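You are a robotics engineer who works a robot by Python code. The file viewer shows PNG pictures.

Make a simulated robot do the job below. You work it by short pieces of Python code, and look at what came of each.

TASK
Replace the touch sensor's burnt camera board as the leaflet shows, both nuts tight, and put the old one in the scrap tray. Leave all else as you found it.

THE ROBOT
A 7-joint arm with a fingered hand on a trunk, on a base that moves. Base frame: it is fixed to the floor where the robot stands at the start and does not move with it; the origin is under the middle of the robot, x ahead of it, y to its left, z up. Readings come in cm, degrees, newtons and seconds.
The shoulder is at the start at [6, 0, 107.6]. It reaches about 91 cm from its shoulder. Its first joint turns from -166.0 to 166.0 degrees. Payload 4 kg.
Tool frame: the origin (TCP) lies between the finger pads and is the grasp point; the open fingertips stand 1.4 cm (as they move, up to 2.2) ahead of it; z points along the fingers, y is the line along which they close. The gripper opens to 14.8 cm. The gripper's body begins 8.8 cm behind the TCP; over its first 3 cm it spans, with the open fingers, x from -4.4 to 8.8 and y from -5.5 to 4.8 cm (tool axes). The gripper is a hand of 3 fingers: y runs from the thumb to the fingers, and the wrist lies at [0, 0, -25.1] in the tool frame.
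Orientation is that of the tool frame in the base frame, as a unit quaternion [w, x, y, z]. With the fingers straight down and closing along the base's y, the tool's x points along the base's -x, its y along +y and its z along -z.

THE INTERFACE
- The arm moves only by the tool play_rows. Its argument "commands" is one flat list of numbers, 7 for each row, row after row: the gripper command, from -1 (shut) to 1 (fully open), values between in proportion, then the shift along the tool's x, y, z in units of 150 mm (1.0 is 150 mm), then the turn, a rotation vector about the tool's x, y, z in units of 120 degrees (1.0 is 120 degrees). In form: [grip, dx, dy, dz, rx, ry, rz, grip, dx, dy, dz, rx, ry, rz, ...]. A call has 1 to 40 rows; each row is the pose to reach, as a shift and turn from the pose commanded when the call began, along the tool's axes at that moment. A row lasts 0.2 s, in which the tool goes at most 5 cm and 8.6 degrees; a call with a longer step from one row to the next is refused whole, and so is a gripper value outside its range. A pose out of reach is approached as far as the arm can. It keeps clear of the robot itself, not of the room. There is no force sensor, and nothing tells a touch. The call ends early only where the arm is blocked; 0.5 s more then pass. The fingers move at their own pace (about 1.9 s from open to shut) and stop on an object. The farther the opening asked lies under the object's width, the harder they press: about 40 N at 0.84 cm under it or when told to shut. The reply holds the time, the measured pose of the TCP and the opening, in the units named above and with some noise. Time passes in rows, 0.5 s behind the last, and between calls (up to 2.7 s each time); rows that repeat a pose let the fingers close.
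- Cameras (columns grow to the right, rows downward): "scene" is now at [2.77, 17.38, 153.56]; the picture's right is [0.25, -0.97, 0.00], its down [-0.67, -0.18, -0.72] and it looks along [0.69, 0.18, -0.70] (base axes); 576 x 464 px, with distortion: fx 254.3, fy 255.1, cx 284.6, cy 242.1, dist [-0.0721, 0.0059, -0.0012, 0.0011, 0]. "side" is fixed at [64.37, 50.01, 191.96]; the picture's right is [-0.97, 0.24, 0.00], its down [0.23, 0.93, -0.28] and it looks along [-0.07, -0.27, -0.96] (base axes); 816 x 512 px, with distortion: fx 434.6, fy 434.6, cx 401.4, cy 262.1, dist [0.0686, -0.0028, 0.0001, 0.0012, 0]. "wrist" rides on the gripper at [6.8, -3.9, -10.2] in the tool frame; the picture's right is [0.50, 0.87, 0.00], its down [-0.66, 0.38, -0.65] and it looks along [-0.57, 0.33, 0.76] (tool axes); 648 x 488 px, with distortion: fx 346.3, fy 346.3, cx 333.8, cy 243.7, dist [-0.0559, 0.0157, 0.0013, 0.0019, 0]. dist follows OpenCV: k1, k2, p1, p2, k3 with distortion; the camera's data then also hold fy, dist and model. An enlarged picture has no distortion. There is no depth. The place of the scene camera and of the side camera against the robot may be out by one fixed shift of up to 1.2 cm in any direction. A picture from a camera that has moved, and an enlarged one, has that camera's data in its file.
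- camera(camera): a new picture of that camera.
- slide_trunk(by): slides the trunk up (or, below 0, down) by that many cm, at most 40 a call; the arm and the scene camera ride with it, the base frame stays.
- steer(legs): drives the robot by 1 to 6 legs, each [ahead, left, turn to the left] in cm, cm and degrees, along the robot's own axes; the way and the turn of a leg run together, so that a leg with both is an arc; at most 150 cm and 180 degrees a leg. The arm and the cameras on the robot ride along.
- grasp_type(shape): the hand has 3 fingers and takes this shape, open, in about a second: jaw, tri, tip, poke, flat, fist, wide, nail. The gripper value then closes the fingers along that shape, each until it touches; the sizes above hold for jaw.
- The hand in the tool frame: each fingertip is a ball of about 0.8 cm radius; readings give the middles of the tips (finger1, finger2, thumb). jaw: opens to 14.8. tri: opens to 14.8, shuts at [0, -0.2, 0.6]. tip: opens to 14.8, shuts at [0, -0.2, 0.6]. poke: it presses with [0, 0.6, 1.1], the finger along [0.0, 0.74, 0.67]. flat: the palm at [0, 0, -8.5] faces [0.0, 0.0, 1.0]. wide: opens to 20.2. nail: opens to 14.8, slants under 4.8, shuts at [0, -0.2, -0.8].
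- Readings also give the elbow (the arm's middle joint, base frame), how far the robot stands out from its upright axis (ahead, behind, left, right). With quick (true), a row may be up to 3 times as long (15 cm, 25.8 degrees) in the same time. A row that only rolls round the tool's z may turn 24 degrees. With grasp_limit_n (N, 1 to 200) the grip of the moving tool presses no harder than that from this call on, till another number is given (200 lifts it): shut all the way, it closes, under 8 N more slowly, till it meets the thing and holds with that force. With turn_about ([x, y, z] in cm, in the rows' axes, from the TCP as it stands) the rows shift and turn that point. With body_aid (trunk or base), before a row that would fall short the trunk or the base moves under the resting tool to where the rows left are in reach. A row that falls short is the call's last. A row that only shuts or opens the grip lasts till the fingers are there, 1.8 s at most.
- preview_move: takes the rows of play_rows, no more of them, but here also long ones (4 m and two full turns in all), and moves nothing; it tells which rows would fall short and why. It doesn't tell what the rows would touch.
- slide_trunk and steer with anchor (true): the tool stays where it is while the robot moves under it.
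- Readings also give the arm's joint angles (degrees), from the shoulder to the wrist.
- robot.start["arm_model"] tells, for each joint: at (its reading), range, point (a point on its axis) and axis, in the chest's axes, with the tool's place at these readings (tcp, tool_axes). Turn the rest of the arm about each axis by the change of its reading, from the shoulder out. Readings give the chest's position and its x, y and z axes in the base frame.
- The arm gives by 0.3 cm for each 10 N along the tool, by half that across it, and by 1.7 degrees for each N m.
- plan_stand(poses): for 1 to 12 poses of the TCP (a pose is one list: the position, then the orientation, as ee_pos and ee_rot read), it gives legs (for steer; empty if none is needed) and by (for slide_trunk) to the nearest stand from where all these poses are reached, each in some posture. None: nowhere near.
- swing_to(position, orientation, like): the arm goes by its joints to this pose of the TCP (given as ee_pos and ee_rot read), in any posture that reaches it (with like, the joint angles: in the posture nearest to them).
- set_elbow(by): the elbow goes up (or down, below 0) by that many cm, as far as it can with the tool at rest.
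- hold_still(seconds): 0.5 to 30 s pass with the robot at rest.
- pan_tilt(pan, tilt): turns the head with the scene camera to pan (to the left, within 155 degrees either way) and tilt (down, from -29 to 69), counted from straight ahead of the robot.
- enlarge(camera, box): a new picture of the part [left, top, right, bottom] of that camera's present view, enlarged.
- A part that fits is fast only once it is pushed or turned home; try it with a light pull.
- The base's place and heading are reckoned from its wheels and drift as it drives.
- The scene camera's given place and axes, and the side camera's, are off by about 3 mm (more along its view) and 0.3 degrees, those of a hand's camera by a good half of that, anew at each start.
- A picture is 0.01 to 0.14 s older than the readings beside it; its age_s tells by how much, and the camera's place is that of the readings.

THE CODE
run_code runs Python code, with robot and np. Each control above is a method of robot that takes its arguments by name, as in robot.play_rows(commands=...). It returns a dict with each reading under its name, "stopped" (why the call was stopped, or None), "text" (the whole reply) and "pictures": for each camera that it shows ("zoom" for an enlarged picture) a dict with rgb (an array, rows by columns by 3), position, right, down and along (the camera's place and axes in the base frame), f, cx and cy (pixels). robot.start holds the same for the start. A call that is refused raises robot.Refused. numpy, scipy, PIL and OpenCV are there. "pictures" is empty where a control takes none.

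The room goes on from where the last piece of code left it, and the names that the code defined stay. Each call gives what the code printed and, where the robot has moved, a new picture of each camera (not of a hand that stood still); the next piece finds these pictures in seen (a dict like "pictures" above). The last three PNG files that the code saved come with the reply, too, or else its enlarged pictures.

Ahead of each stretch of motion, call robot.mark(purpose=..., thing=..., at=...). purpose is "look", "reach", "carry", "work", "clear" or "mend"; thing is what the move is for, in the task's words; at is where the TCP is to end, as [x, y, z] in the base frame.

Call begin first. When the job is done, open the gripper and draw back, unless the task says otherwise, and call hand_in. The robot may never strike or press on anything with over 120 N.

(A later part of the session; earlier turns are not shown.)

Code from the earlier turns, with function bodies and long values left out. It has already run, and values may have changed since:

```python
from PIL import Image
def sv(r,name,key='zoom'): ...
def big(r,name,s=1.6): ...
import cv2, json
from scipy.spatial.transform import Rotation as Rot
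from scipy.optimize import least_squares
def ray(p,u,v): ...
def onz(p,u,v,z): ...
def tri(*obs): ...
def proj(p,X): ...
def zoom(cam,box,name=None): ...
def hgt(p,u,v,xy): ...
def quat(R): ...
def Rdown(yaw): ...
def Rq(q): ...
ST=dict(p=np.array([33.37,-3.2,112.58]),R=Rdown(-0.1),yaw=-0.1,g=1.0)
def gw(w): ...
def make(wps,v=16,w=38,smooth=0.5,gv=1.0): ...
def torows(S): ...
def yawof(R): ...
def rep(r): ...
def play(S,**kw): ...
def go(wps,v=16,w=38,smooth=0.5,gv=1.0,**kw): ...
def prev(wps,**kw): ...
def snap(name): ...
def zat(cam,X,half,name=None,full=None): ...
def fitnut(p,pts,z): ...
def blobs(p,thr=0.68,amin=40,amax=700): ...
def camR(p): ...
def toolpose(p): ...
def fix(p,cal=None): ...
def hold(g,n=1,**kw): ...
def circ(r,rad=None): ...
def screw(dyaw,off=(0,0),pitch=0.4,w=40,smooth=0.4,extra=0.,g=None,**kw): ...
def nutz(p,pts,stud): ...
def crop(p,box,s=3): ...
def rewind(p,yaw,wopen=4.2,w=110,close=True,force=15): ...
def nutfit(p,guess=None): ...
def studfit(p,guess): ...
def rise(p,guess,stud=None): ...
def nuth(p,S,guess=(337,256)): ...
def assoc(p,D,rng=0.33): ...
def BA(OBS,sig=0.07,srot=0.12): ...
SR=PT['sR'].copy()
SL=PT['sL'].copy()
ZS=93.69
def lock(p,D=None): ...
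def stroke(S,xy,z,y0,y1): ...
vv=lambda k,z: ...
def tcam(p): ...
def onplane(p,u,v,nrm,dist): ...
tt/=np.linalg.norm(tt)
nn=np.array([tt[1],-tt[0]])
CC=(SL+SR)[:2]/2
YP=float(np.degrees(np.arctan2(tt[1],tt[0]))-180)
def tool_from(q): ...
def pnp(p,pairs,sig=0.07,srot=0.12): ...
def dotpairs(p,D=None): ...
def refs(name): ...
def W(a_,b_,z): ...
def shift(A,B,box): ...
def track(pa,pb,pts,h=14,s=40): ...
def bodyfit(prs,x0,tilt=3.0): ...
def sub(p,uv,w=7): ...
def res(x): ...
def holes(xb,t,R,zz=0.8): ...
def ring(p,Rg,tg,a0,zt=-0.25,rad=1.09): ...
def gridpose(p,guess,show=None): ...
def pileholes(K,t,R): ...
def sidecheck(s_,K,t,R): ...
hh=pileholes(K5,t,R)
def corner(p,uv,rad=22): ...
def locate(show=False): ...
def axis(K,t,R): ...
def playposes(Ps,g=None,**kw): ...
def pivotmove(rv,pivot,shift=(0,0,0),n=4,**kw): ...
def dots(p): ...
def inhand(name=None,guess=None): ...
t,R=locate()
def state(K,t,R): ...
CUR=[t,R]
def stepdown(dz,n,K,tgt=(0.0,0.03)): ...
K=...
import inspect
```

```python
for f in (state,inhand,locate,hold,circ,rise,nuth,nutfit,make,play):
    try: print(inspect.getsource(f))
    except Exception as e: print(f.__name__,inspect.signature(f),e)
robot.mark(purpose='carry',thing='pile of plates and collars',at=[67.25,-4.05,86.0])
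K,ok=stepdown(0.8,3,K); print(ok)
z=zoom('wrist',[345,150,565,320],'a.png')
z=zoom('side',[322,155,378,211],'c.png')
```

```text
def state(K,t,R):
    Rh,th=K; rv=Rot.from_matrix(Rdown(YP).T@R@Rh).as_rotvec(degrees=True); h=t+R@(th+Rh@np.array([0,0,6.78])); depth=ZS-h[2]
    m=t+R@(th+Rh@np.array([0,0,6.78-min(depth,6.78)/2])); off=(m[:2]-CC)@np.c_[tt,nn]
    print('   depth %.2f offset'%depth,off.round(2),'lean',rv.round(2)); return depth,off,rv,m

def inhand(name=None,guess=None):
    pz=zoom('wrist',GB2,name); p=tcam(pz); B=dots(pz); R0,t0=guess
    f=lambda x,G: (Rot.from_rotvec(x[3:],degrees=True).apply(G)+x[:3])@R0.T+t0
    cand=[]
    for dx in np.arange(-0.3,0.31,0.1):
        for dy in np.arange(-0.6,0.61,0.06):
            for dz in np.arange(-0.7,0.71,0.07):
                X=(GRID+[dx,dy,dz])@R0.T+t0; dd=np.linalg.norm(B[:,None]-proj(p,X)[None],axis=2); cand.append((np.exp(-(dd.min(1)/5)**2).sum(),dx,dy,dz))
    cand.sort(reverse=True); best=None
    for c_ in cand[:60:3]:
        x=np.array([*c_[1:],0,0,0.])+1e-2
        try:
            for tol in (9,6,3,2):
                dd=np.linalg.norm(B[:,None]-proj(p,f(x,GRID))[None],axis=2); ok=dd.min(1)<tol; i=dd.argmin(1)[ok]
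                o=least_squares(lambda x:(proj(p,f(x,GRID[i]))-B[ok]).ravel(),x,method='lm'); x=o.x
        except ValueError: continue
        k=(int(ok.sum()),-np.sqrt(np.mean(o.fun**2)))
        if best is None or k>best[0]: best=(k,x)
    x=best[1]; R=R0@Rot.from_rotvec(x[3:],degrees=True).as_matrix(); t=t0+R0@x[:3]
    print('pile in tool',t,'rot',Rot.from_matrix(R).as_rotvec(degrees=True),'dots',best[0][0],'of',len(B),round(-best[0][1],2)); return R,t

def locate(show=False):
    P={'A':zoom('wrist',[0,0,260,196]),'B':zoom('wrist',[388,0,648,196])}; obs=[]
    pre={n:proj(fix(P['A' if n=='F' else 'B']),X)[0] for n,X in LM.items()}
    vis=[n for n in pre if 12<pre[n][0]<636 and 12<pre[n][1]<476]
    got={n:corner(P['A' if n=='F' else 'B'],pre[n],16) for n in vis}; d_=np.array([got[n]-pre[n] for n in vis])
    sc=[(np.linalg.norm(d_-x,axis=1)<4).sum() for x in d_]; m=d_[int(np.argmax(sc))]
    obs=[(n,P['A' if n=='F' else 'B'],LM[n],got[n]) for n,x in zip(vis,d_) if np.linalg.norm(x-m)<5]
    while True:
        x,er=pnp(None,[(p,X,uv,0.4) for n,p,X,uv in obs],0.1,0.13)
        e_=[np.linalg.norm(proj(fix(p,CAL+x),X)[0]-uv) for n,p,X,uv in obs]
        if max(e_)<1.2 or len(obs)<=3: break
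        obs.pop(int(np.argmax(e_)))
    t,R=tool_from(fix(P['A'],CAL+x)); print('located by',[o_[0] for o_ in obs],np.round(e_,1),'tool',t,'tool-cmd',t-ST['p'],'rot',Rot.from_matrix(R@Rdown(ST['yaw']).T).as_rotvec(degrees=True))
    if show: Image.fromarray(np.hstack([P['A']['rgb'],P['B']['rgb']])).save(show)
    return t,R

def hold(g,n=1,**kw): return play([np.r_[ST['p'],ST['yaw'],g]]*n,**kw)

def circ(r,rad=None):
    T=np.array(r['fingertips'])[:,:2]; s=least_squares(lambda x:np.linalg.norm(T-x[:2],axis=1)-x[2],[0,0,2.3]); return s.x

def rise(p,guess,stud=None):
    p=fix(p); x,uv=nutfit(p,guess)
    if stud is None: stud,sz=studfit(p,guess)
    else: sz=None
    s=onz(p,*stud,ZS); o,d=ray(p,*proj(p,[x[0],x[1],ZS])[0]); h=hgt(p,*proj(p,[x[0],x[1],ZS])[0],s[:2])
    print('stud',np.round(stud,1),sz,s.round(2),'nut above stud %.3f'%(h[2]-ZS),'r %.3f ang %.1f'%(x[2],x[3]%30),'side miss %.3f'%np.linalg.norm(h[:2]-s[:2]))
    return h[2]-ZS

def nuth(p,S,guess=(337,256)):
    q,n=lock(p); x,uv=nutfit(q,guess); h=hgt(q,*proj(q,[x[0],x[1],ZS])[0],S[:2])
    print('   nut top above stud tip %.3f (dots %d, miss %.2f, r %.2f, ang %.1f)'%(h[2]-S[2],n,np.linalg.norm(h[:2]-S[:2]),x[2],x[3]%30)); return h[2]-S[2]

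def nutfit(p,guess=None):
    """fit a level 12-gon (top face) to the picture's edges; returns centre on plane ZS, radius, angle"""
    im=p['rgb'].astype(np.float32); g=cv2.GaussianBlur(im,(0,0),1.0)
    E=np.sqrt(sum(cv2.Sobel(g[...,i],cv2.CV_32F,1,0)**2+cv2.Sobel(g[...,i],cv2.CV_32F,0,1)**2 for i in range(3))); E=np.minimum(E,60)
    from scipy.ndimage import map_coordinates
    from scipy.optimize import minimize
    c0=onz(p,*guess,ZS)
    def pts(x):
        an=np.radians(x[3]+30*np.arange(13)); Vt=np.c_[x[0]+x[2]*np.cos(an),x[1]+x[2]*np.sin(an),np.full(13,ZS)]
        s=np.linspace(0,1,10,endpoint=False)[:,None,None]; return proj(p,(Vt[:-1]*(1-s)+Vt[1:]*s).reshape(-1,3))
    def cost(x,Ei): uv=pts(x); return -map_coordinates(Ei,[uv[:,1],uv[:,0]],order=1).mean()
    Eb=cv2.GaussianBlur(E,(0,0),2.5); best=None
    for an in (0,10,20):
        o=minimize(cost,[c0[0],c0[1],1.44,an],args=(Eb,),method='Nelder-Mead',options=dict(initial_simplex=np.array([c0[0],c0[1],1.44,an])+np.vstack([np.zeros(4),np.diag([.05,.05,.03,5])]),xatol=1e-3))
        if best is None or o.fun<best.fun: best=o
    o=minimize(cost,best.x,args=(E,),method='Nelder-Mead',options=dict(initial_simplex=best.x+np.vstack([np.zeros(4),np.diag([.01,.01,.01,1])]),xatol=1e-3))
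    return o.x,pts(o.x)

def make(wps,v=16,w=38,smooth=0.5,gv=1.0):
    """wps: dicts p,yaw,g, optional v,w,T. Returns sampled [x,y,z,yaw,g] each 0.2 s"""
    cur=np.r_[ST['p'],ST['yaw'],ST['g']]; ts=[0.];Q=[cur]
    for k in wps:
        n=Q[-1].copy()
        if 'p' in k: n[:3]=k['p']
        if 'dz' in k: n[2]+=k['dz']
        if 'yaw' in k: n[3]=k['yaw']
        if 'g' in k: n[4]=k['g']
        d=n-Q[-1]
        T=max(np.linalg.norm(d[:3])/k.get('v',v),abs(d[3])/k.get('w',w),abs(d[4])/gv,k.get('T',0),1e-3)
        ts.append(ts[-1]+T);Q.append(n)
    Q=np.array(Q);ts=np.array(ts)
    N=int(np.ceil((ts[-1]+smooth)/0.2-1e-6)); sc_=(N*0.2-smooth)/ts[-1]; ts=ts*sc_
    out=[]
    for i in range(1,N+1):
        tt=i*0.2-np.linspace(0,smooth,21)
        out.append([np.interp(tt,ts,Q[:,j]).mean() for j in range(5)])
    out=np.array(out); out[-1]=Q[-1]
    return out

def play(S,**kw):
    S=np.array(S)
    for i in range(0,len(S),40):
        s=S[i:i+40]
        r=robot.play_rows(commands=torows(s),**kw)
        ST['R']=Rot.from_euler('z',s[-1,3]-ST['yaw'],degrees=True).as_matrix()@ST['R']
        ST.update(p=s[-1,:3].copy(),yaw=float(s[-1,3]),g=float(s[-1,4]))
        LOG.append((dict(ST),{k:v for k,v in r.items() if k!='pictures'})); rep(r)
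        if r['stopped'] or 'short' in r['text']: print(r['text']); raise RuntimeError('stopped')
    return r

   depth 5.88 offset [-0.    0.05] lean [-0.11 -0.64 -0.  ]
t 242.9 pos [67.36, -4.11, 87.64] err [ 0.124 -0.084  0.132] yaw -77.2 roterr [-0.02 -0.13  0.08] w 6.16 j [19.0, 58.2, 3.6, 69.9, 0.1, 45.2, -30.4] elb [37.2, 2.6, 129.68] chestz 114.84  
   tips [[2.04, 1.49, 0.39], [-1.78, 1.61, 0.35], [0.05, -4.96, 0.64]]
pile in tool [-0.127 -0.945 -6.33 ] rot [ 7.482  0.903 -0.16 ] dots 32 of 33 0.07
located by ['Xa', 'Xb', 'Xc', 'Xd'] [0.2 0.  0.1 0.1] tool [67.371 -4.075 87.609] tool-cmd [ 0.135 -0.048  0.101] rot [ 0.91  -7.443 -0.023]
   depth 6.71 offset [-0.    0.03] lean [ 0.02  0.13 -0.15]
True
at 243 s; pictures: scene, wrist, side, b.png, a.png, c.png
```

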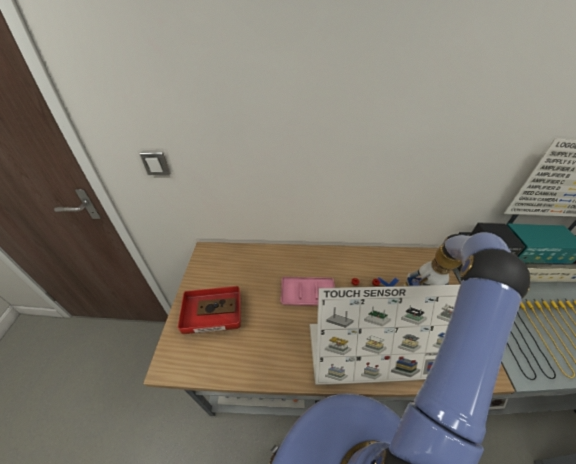

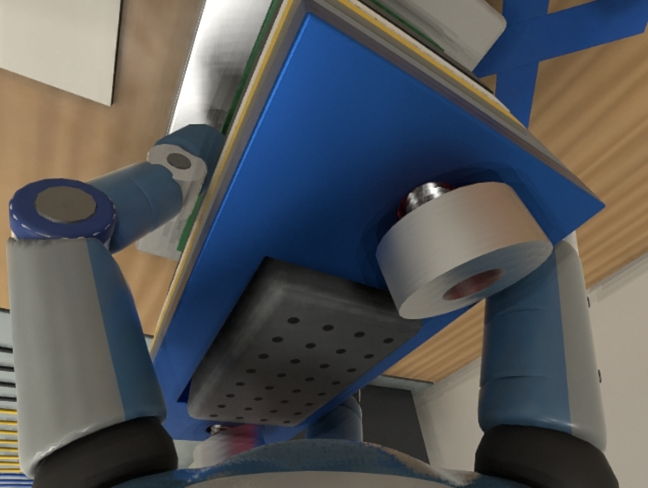

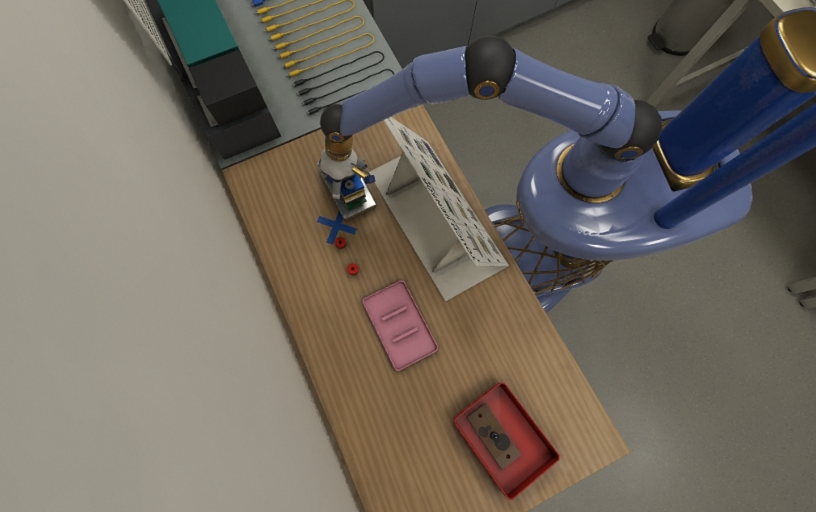

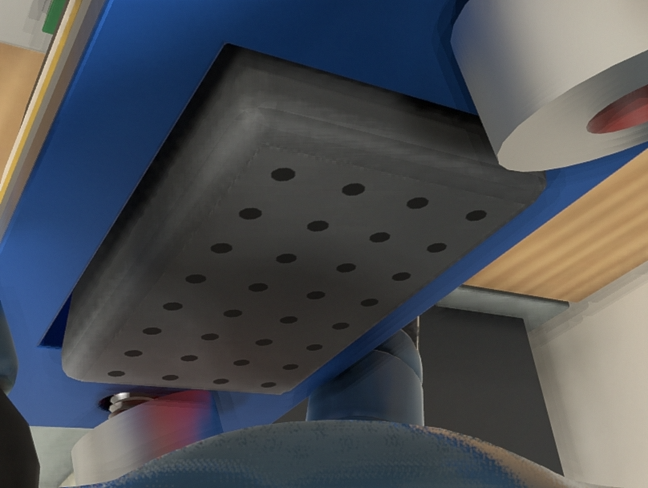

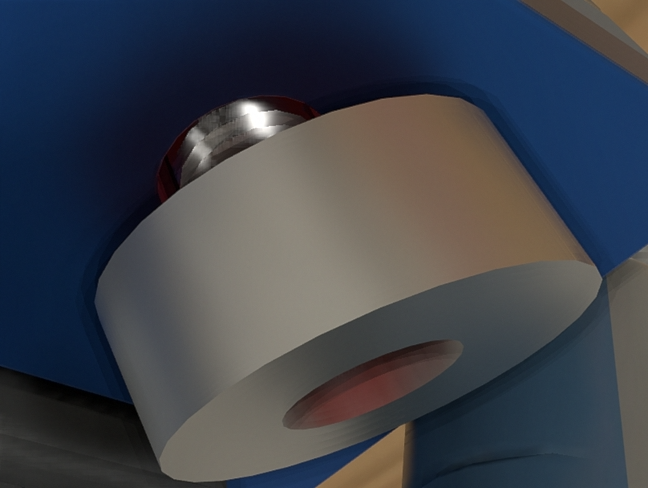

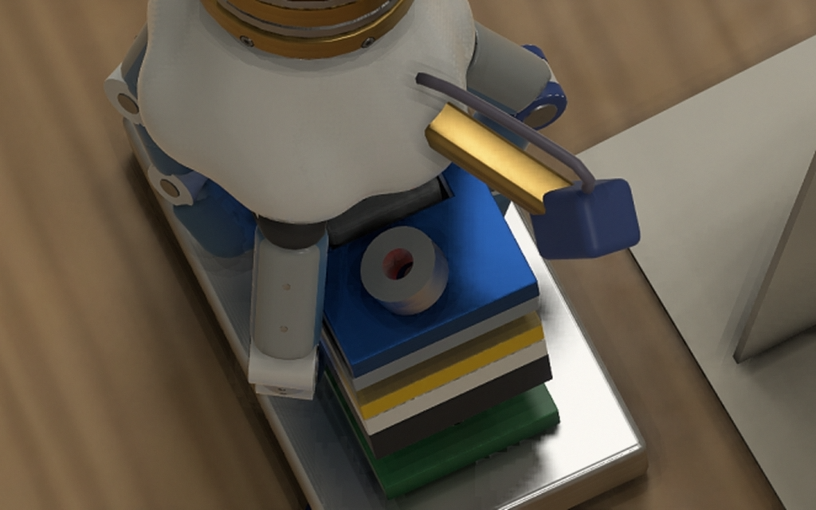

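```python
z1=zoom('wrist',[360,160,570,330],'a.png')
z2=zoom('wrist',[165,390,295,488],'b.png')
z3=zoom('side',[338,172,362,196],'c.png')
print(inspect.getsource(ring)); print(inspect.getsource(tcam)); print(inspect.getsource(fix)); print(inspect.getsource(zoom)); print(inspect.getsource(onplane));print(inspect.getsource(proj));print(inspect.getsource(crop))
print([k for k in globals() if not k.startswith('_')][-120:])
```

```text
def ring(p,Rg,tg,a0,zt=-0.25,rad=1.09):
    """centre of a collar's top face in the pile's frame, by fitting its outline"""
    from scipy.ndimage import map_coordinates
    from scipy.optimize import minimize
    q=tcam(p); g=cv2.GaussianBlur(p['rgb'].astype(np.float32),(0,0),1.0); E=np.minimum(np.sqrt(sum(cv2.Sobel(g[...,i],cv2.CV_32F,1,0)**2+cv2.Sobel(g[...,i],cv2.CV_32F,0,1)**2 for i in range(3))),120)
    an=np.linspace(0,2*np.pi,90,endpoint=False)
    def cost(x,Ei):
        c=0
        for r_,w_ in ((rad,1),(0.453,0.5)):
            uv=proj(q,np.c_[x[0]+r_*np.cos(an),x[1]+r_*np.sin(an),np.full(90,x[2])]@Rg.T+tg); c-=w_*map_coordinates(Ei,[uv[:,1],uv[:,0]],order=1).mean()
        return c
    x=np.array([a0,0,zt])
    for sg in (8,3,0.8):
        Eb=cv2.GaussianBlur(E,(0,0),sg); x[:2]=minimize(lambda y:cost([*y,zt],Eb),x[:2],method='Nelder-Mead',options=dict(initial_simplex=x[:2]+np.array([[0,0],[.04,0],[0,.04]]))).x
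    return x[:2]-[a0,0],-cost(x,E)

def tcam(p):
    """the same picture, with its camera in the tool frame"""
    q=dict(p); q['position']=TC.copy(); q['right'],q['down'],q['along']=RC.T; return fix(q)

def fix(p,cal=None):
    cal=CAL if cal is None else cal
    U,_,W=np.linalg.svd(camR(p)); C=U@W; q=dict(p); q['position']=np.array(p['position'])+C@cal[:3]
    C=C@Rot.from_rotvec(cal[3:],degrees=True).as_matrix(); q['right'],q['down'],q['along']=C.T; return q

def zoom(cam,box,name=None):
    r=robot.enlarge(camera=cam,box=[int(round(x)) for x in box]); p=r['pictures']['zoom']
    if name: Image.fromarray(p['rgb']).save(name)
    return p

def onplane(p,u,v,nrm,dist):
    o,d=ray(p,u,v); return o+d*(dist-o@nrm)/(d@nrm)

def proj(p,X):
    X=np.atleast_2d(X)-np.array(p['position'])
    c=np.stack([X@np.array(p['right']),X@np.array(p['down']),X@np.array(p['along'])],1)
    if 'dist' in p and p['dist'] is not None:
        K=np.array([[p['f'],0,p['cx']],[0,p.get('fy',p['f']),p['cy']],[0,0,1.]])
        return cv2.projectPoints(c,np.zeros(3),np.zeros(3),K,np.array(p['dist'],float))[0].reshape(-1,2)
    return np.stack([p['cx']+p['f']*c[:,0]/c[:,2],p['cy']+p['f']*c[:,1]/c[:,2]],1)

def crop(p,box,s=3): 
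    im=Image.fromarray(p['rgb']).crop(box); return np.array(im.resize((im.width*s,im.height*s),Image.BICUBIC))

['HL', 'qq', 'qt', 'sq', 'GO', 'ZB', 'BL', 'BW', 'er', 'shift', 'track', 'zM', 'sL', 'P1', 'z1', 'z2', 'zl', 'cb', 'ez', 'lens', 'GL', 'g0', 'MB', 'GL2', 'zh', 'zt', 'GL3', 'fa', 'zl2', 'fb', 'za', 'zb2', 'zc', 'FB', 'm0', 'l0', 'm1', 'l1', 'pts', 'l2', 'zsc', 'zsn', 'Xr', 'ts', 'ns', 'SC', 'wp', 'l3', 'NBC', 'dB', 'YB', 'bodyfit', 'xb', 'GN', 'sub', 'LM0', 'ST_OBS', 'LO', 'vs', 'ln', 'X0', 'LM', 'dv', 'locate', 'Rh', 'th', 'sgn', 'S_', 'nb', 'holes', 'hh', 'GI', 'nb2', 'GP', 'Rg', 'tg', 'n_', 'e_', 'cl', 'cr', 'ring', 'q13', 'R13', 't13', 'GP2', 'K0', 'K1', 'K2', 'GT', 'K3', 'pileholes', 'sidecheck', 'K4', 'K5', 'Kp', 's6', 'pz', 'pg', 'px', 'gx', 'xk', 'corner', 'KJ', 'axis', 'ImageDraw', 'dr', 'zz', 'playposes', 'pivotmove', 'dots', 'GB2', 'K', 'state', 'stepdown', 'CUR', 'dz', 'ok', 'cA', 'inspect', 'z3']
at 243 s; pictures: a.png, b.png, c.png
```

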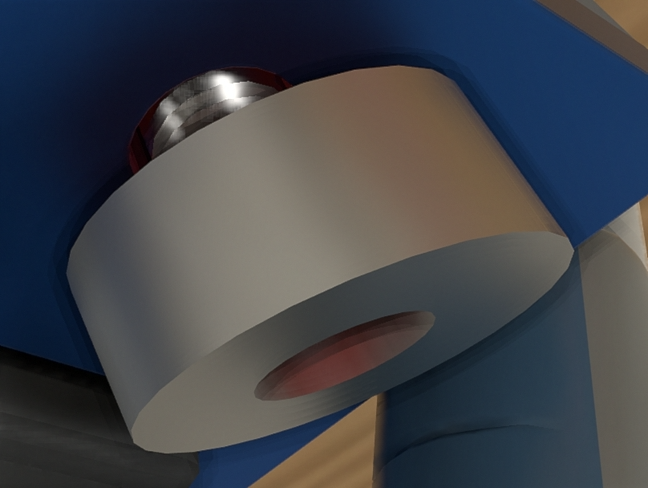

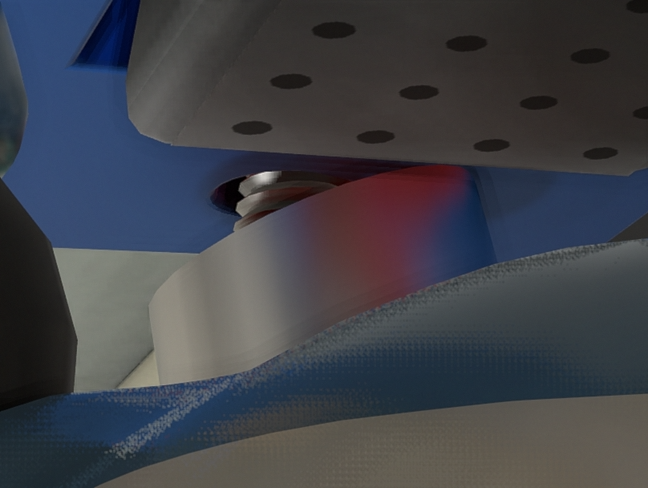

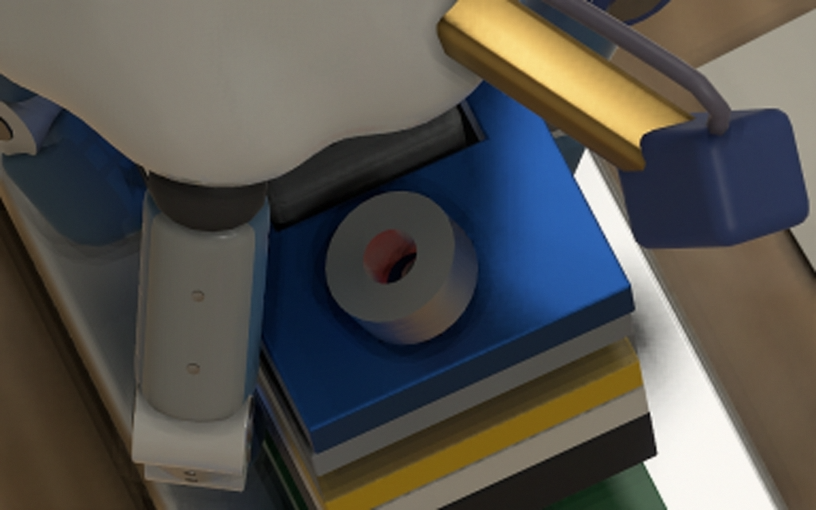

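```python
from scipy.ndimage import map_coordinates
from scipy.optimize import minimize
def edges(p,cap=80):
    g=cv2.GaussianBlur(p['rgb'].astype(np.float32),(0,0),1.0); return np.minimum(np.sqrt(sum(cv2.Sobel(g[...,i],cv2.CV_32F,1,0)**2+cv2.Sobel(g[...,i],cv2.CV_32F,0,1)**2 for i in range(3))),cap)
def colpts(x,K,rad,z,n=240):
    an=np.linspace(0,2*np.pi,n,endpoint=False); Rc=Rot.from_rotvec([x[3],x[4],0],degrees=True).as_matrix()
    return (np.c_[rad*np.cos(an),rad*np.sin(an),np.full(n,z)]@Rc.T+x[:3])@K[0].T+K[1]
def colfit(p,K,top,bore,bot,x0,H=1.0):
    q=tcam(p)
    def res(x):
        out=[]
        for P_,rad,z in ((top,1.09,0),(bore,0.453,0),(bot,1.09,H)):
            if len(P_)==0: continue
            uv=proj(q,colpts(x,K,rad,z,1500)); out+=list(np.linalg.norm(np.array(P_,float)[:,None]-uv[None],axis=2).min(1))
        return np.array(out)
    o=least_squares(res,x0,diff_step=1e-2,x_scale=[.1,.1,.1,3,3]); return o.x,np.sqrt(np.mean(o.fun**2))
def coldraw(p,K,x,name,H=1.0):
    im=p['rgb'].copy(); q=tcam(p)
    for rad,z,c in ((1.09,0,(0,255,0)),(0.453,0,(0,255,0)),(1.09,H,(255,255,0)),(0.453,H,(255,0,255))):
        for u,v in proj(q,colpts(x,K,rad,z,60)): cv2.circle(im,(int(round(u)),int(round(v))),1,c,-1)
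    t,R=CUR
    for S in (SL,SR):
        an=np.linspace(0,2*np.pi,30); X=(np.c_[S[0]+0.29*np.cos(an),S[1]+0.29*np.sin(an),np.full(30,S[2])]-t)@R
        for u,v in proj(q,X): cv2.circle(im,(int(round(u)),int(round(v))),1,(0,255,255),-1)
    Image.fromarray(im).save(name)
top=[(135,441),(150,452),(200,451),(260,441),(330,421),(420,386),(490,347),(540,308),(567,272),(573,248),(560,236),(530,231),(480,237),(420,253),(360,274),(290,305),(220,347),(170,385)]
bore=[(255,392),(265,400),(300,398),(350,383),(400,355),(428,331),(435,317),(420,311),(380,317),(330,336),(285,362)]
bot=[(67,270),(76,238),(110,197),(160,153),(220,116),(290,88),(350,71),(400,66),(440,72)]
for H in (0.95,1.0,1.05):
    x,e=colfit(z1,K,top,bore,bot,np.array([5.2,0.4,-0.6,8.,8.]),H); print(H,x,e)
    if H==1.0: xc=x
coldraw(z1,K,xc,'a.png')
t,R=CUR
for S in (SL,SR): print('stud in pile',K[0].T@(R.T@(S-t)-K[1]))
Rc=Rot.from_rotvec([xc[3],xc[4],0],degrees=True).as_matrix(); print('collar bottom centre',xc[:3]+Rc@[0,0,1.0])
```

```text
0.95 [ 5.012  0.501 -0.629 15.414  5.663] 2.4992361618368126
1.0 [ 4.962  0.586 -0.572 15.113  5.551] 4.356474753679359
1.05 [ 4.929  0.664 -0.522 14.536  5.119] 6.097741036766653
stud in pile [ 5.222 -0.018  0.075]
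stud in pile [-5.201 -0.045  0.058]
collar bottom centre [5.058 0.325 0.388]
at 243 s; pictures: a.png
```

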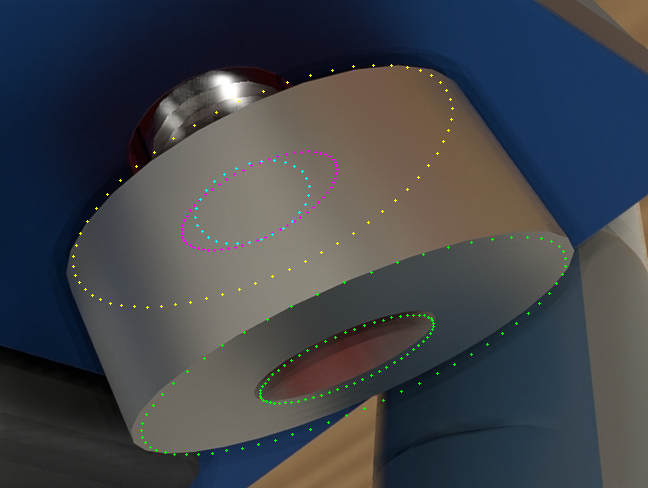

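```python
q=tcam(z1)
def res(x):
    out=[]
    for P_,rad,z in ((top,x[7],0),(bore,x[6],0),(bot,x[7],x[5])):
        uv=proj(q,colpts(x,K,rad,z,2500)); out+=list(np.linalg.norm(np.array(P_,float)[:,None]-uv[None],axis=2).min(1))
    low=x[2]+x[5]*np.cos(np.radians(np.hypot(x[3],x[4])))+x[7]*np.sin(np.radians(np.hypot(x[3],x[4])))
    return np.r_[out,(low-0.55)*100]
o=least_squares(res,[5.0,0.5,-0.6,15.,6.,0.9,0.453,1.09],diff_step=3e-3,x_scale=[.1,.1,.1,3,3,.1,.1,.1]); print(o.x,np.sqrt(np.mean(o.fun**2)))
xc=o.x; Rc=Rot.from_rotvec([xc[3],xc[4],0],degrees=True).as_matrix(); print('collar bottom centre',xc[:3]+Rc@[0,0,xc[5]])
coldraw(z1,K,xc,'a.png',xc[5])
s_=K[0].T@(R.T@(SL-t)-K[1]); print('stud tip in collar frame (z from top)',Rc.T@(s_-xc[:3]))
```

```text
[ 5.004  0.51  -0.619 15.498  6.02   0.927  0.457  1.111] 1.9221856226987546
collar bottom centre [5.1   0.263 0.269]
stud tip in collar frame (z from top) [ 0.138 -0.32   0.829]
at 243 s; pictures: a.png
```

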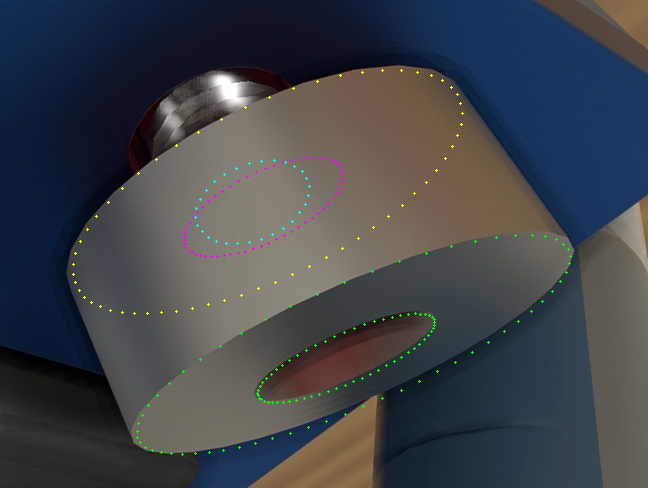

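```python
def robustfit(res,x0,steps):
    o=minimize(lambda x:np.sum(res(x)**2),x0,method='Nelder-Mead',options=dict(initial_simplex=np.array(x0)+np.vstack([np.zeros(len(x0)),np.diag(steps)]),maxfev=4000,xatol=1e-3,fatol=1e-3))
    return o.x,np.sqrt(o.fun/len(res(o.x)))
def segd(P_,uv):
    P_=np.array(P_,float); a=uv; b=np.roll(uv,-1,0); ab=b-a; s=np.clip(((P_[:,None]-a)*ab).sum(2)/(ab**2).sum(1),0,1)
    return np.linalg.norm(P_[:,None]-(a+s[...,None]*ab),axis=2).min(1)
def mk(q,K,top,bore,bot):
    def res(x):
        out=[]
        for P_,rad,z in ((top,x[7],0),(bore,x[6],0),(bot,x[7],x[5])):
            out+=list(segd(P_,proj(q,colpts(x,K,rad,z,90))))
        low=x[2]+x[5]*np.cos(np.radians(np.hypot(x[3],x[4])))+x[7]*np.sin(np.radians(np.hypot(x[3],x[4])))
        return np.r_[out,(low-0.55)*100]
    return res
o=least_squares(mk(tcam(z1),K,top,bore,bot),xc,x_scale=[.1,.1,.1,3,3,.1,.1,.1]); xc=o.x; print('now',xc,np.sqrt(np.mean(o.fun**2)))
Rc=Rot.from_rotvec([xc[3],xc[4],0],degrees=True).as_matrix(); print('bottom centre',xc[:3]+Rc@[0,0,xc[5]],'stud in collar',Rc.T@(s_-xc[:3]))
coldraw(z1,K,xc,'a.png',xc[5])
zq=zoom('wrist',[345,150,565,320])
Kold=(Rot.from_rotvec([7.5,0.7,-0.12],degrees=True).as_matrix(),np.array([-0.123,-0.948,-6.332]))
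top0=[(107,360),(115,322),(145,272),(190,222),(243,188),(300,162),(355,147),(413,142),(465,145),(505,160),(538,182),(553,212),(556,245),(548,282),(525,322),(490,357),(440,395),(380,422),(310,442),(240,449),(180,443),(135,418),(113,390)]
bore0=[(234,340),(245,305),(280,275),(330,257),(375,254),(408,268),(419,295),(408,325),(375,355),(325,375),(280,378),(245,365)]
bot0=[(75,228),(82,180),(120,130),(170,85),(230,52),(300,30),(360,27),(410,38)]
o=least_squares(mk(tcam(zq),Kold,top0,bore0,bot0),[5.2,0.1,-0.4,1.,1.,0.93,0.455,1.1],x_scale=[.1,.1,.1,3,3,.1,.1,.1]); print('before',o.x,np.sqrt(np.mean(o.fun**2)))
```

```text
now [ 5.027  0.471 -0.646 15.562  6.076  0.919  0.456  1.101] 1.7943504907970742
bottom centre [5.123 0.225 0.234] stud in collar [ 0.111 -0.275  0.843]
before [ 5.092  0.239 -0.349  0.654 -0.324  0.885  0.468  1.118] 1.871325617266125
at 243 s; pictures: a.png
```

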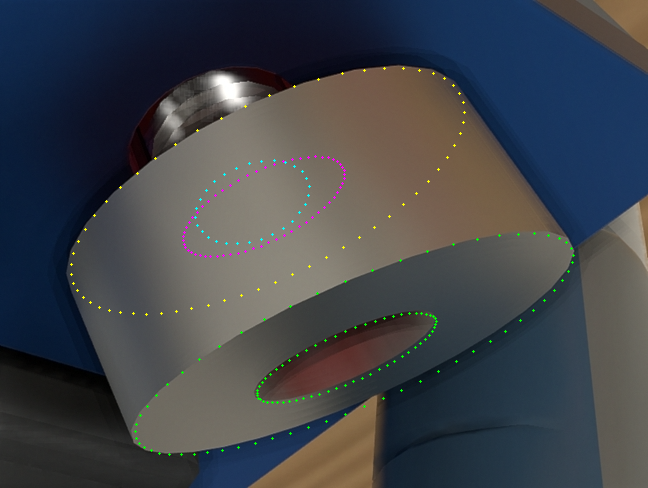

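```python
zh1=zoom('wrist',[385,168,465,228],'a.png')
zh2=zoom('wrist',[195,412,245,450],'b.png')
print(hh if np.size(hh)<30 else np.shape(hh)); 
```

```text
[[ 0.158 -0.211 -0.665]
 [ 0.158 -0.228 -0.684]
 [ 0.141 -0.249  6.115]
 [ 0.141 -0.266  6.096]]
at 243 s; pictures: a.png, b.png
```

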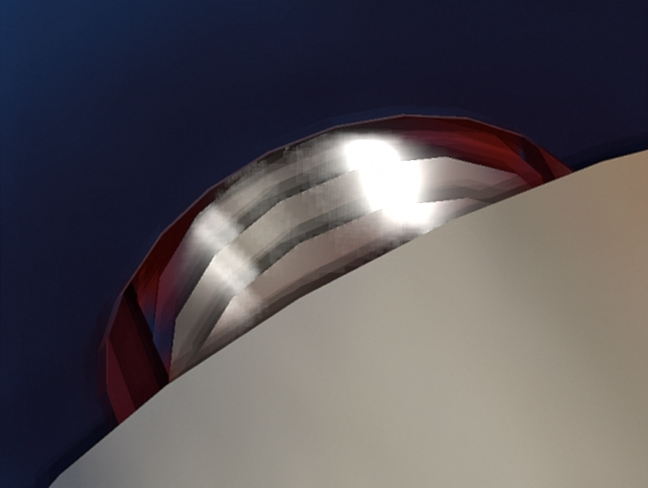

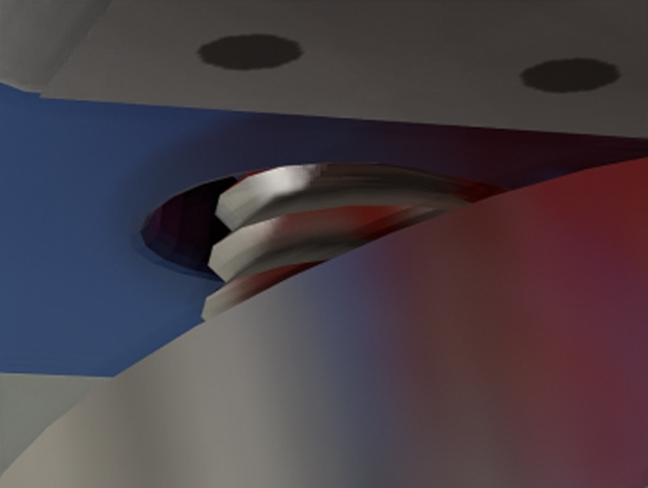

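```python
def onpile(p,K,uv,z):
    q=tcam(p); out=[]
    for u,v in uv:
        o,d=ray(q,u,v); o=K[0].T@(o-K[1]); d=K[0].T@d; out.append(o+d*(z-o[2])/d[2])
    return np.array(out)
def cfit(X,r=None):
    o=least_squares(lambda x:np.linalg.norm(X[:,:2]-x[:2],axis=1)-(x[2] if r is None else r),[*X[:,:2].mean(0),0.5]); return o.x,np.sqrt(np.mean(o.fun**2))
h1=[(116,422),(105,380),(106,340),(130,281),(163,230),(217,184),(275,151),(340,127),(403,115),(470,119),(524,136),(570,168)]
h2=[(210,276),(175,265),(148,247),(141,230),(152,211),(185,191),(235,176),(300,164),(380,163),(440,171),(505,188)]
for z_ in (0.5,0.55,0.6):
    print(z_,cfit(onpile(zh1,K,h1,z_)),cfit(onpile(zh2,K,h2,z_)))
# far collar
botf=[(150,308),(160,285),(185,265),(235,232),(290,204),(340,184),(400,170),(450,165),(470,168)]
sides=[(152,345),(156,380),(483,215),(494,258)]
q=tcam(z2)
def resf(x):
    xx=np.r_[x,0.9,0.456,1.1]
    out=list(segd(botf,proj(q,colpts(xx,K,1.1,0.9,90))))
    hull=cv2.convexHull(np.vstack([proj(q,colpts(xx,K,1.1,0.9,90)),proj(q,colpts(xx,K,1.1,0,90))]).astype(np.float32))[:,0].astype(float)
    out+=list(segd(sides,hull))
    low=x[2]+0.9*np.cos(np.radians(np.hypot(x[3],x[4])))+1.1*np.sin(np.radians(np.hypot(x[3],x[4])))
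    return np.r_[out,(low-0.55)*100]
for st in ([-5.2,0.5,-0.63,15,0],[-5.3,0.5,-0.63,14,8],[-5.1,0.5,-0.63,14,-8]):
    x,e=robustfit(resf,st,[.1,.1,.05,3,3]); Rc=Rot.from_rotvec([x[3],x[4],0],degrees=True).as_matrix(); print(x,e,'bottom centre',x[:3]+Rc@[0,0,0.9])
coldraw(z2,K,x,'b.png',0.9)
```

```text
0.5 (array([ 5.252, -0.12 ,  0.471]), np.float64(0.0016938389268034123)) (array([-5.112, -0.117,  0.497]), np.float64(0.00553928399627415))
0.55 (array([ 5.227, -0.078,  0.477]), np.float64(0.001715829345013467)) (array([-5.272, -0.075,  0.503]), np.float64(0.005611198255496752))
0.6 (array([ 5.201, -0.036,  0.483]), np.float64(0.0017378197632235335)) (array([-5.432, -0.032,  0.51 ]), np.float64(0.0056831125147192175))
[-5.062  0.43  -0.651 17.7   -5.862] 1.4129437259873343 bottom centre [-5.152  0.157  0.201]
[-5.062  0.43  -0.651 17.702 -5.86 ] 1.412943072129668 bottom centre [-5.152  0.157  0.201]
[-5.062  0.43  -0.651 17.7   -5.864] 1.4129437087007062 bottom centre [-5.152  0.157  0.201]
at 243 s; pictures: b.png
```

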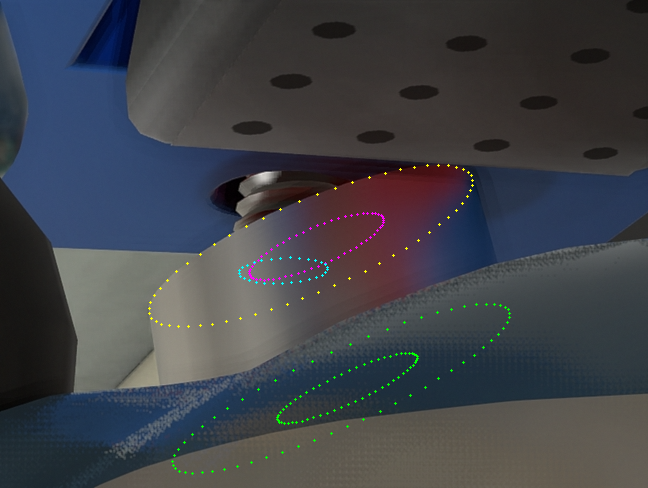

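```python
HC=0.9; ZBL=0.535
def colx(y):
    th=np.radians(np.hypot(y[2],y[3])); return np.array([y[0],y[1],ZBL-HC*np.cos(th)-1.1*np.sin(th),y[2],y[3]])
def autocol(K,y0,name=None):
    p=zoom('wrist',[335,135,585,335]); q=tcam(p); E=edges(p,40)
    def cost(y,Ei):
        x=colx(y); c=0
        for rad,z,w_ in ((1.1,0,1),(0.456,0,0.6),(1.1,HC,0.8)):
            uv=proj(q,colpts(x,K,rad,z,60))
            if z>0:
                ctr=uv.mean(0); up=ctr-proj(q,colpts(x,K,rad,0,60)).mean(0); uv=uv[(uv-ctr)@up>0]
            c-=w_*map_coordinates(Ei,[uv[:,1],uv[:,0]],order=1).mean()
        return c
    Eb=cv2.GaussianBlur(E,(0,0),4); C=[]
    for dx in (-.1,0,.1):
        for dy in np.arange(-.3,.31,.075):
            y=np.array(y0)+[dx,dy,0,0]; C.append((cost(y,Eb),y))
    C.sort(key=lambda c:c[0]); best=None
    for _,y in C[:3]:
        for Ei,s in ((Eb,1),(cv2.GaussianBlur(E,(0,0),1.2),0.3)):
            o=minimize(cost,y,args=(Ei,),method='Nelder-Mead',options=dict(initial_simplex=y+s*np.vstack([np.zeros(4),np.diag([.04,.04,2,2])]),xatol=2e-3,fatol=1e-2)); y=o.x
        if best is None or o.fun<best.fun: best=o
    x=colx(best.x); b=x[:3]+Rot.from_rotvec([x[3],x[4],0],degrees=True).apply([0,0,HC]); t,R=CUR; s=K[0].T@(R.T@(SL-t)-K[1])
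    print('collar L bottom',b,'tilt',x[3:],'stud',s,'collar-stud',(b-s)[:2],'score %.1f'%-best.fun)
    if name: coldraw(p,K,x,name,HC)
    return best.x
yc=autocol(K,[5.03,0.47,15.5,6])
def blackpiv():
    t,R=CUR; return t+R@(K[1]+K[0]@np.array([0,0,6.2]))
robot.mark(purpose='mend',thing='collars that lie off their holes on the pile',at=[67.25,-4.05,87.5])
pv=blackpiv(); r=pivotmove((-1.5,0,0),pv,n=2)
K=inhand(None,K); CUR[:]=locate(); state(K,*CUR); yc=autocol(K,yc,'a.png')
zh2b=zoom('wrist',[165,390,295,488],'b.png')
```

```text
collar L bottom [5.144 0.172 0.197] tilt [16.714  6.426] stud [ 5.222 -0.018  0.075] collar-stud [-0.078  0.19 ] score 90.5
t 243.5 pos [67.37, -4.1, 87.65] err [ 0.133 -0.074  0.099] yaw -77.2 roterr [-0.11  0.54  0.18] w 6.16 j [19.4, 57.6, 4.0, 71.0, 0.4, 43.9, -30.8] elb [36.75, 2.61, 130.12] chestz 114.84  
   tips [[2.04, 1.49, 0.39], [-1.78, 1.61, 0.35], [0.05, -4.96, 0.64]]
pile in tool [-0.134 -0.902 -6.318] rot [ 7.792  0.843 -0.104] dots 32 of 32 0.08
located by ['Xa', 'Xb', 'Xc', 'Xd'] [0.2 0.1 0.2 0.1] tool [67.374 -4.062 87.611] tool-cmd [ 0.138 -0.036  0.061] rot [ 1.067 -8.205 -0.018]
   depth 6.73 offset [-0.    0.02] lean [-0.44  0.06 -0.09]
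collar L bottom [5.15  0.188 0.173] tilt [17.916  6.925] stud [5.215 0.011 0.041] collar-stud [-0.066  0.178] score 90.4
at 243 s; pictures: scene, wrist, side, a.png, b.png
```

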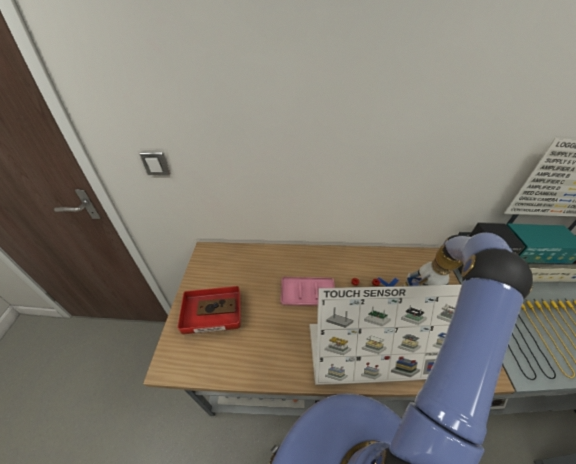

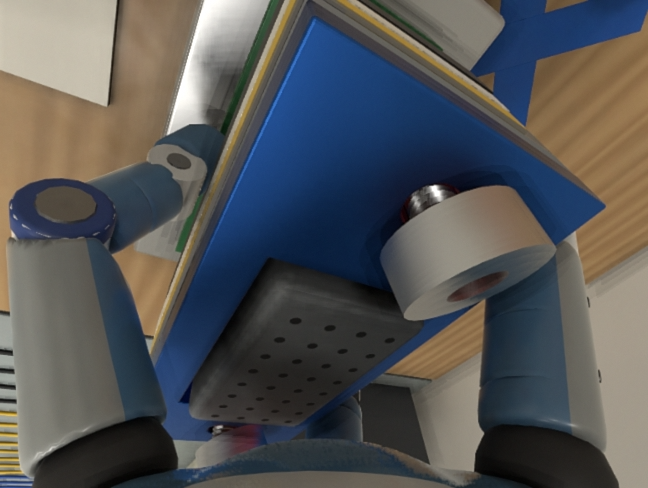

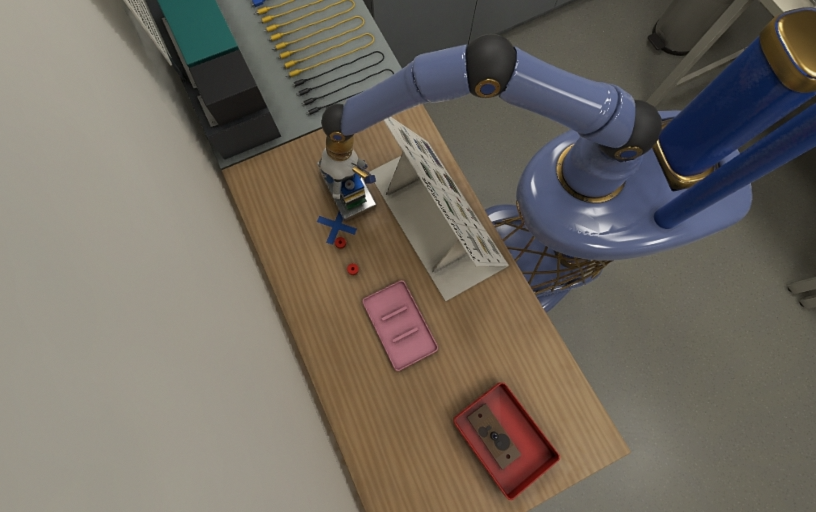

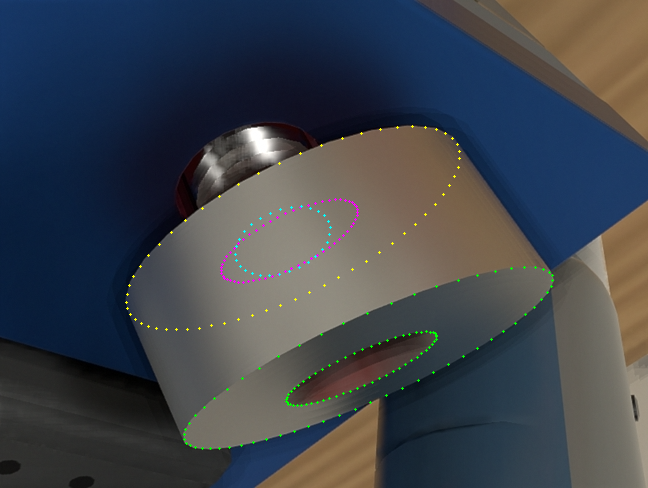

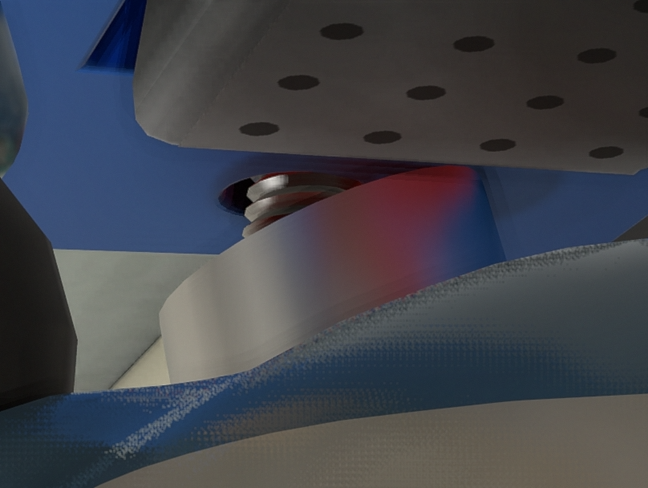

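```python
pv=blackpiv(); r=pivotmove((1.9,0,0),pv,(0,0.1,0),n=3)
K=inhand(None,K); CUR[:]=locate(); state(K,*CUR); yc=autocol(K,yc,'a.png')
zh2b=zoom('wrist',[165,390,295,488],'b.png')
```

```text
t 244.3 pos [67.44, -4.19, 87.61] err [ 0.106 -0.186  0.113] yaw -77.2 roterr [ 0.11 -0.11  0.09] w 6.15 j [18.7, 58.6, 3.5, 69.2, 0.0, 45.8, -30.2] elb [37.07, 3.09, 129.44] chestz 114.84  
   tips [[2.04, 1.49, 0.39], [-1.82, 1.47, 0.3], [0.05, -4.96, 0.64]]
pile in tool [-0.14  -1.005 -6.332] rot [7.345 0.778 0.091] dots 32 of 32 0.08
located by ['Xa', 'Xb', 'Xc', 'Xd'] [0.1 0.1 0.1 0. ] tool [67.431 -4.034 87.497] tool-cmd [ 0.097 -0.03  -0.   ] rot [ 0.849 -7.018 -0.013]
   depth 6.81 offset [0.   0.07] lean [0.31 0.06 0.1 ]
collar L bottom [5.156 0.077 0.102] tilt [21.699  8.146] stud [ 5.212 -0.094 -0.035] collar-stud [-0.056  0.171] score 90.1
at 244 s; pictures: scene, wrist, side, a.png, b.png
```

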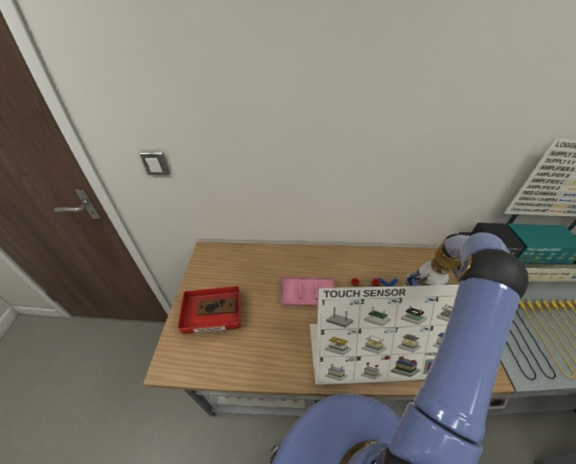

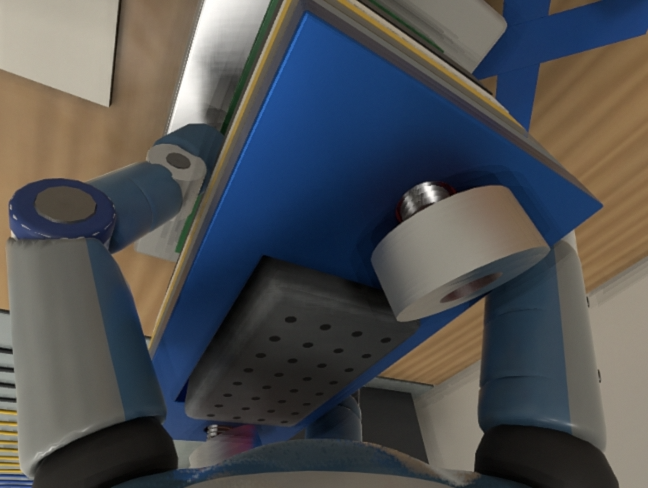

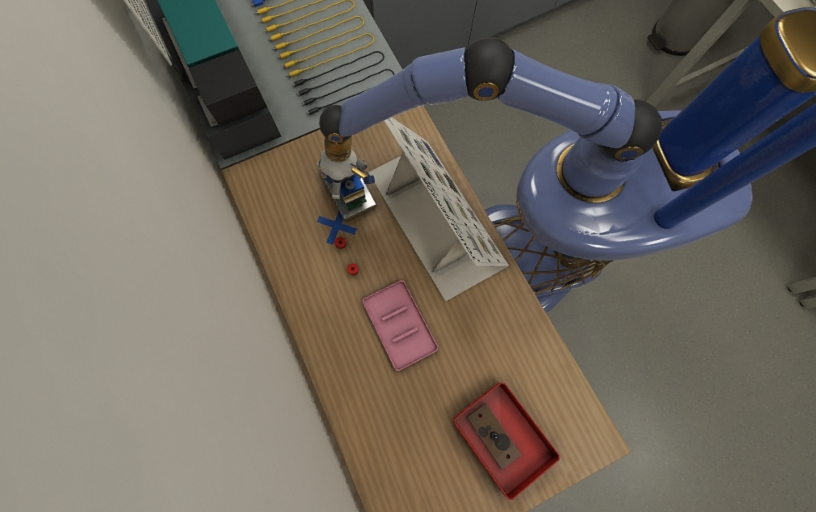

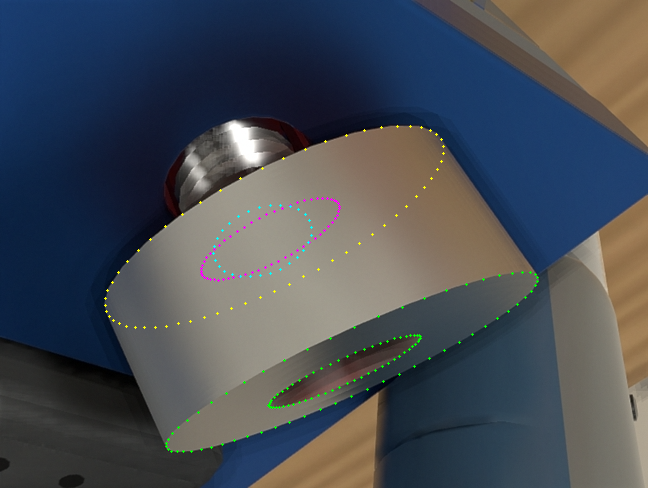

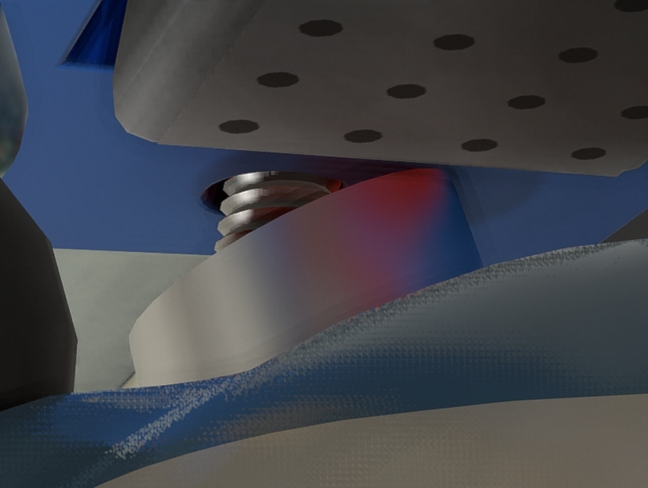

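```python
pv=blackpiv(); r=pivotmove((0,0,0),pv,(0,0,0.68),n=3)
K=inhand(None,K); CUR[:]=locate(); state(K,*CUR); yc=autocol(K,[5.15,0.1,1,0.5],'a.png')
zh2b=zoom('wrist',[165,390,295,488],'b.png')
```

```text
t 245.2 pos [67.41, -4.14, 88.0] err [ 0.076 -0.136 -0.177] yaw -77.2 roterr [ 0.13 -0.27 -0.  ] w 6.16 j [18.8, 58.0, 3.6, 69.4, 0.0, 46.1, -30.2] elb [37.2, 3.03, 129.44] chestz 114.84  
   tips [[2.04, 1.49, 0.39], [-1.82, 1.47, 0.3], [0.05, -4.96, 0.64]]
pile in tool [-0.151 -1.016 -6.32 ] rot [7.282 0.845 0.132] dots 32 of 33 0.09
located by ['Xa', 'Xb', 'Xc', 'Xd'] [0.2 0.  0.2 0.1] tool [67.441 -4.033 88.042] tool-cmd [ 0.107 -0.029 -0.135] rot [ 0.912 -7.117  0.015]
   depth 6.28 offset [-0.01  0.06] lean [0.14 0.16 0.11]
collar L bottom [5.134 0.135 0.508] tilt [1.371 0.364] stud [ 5.229 -0.082  0.502] collar-stud [-0.095  0.217] score 86.8
at 245 s; pictures: scene, wrist, side, a.png, b.png
```

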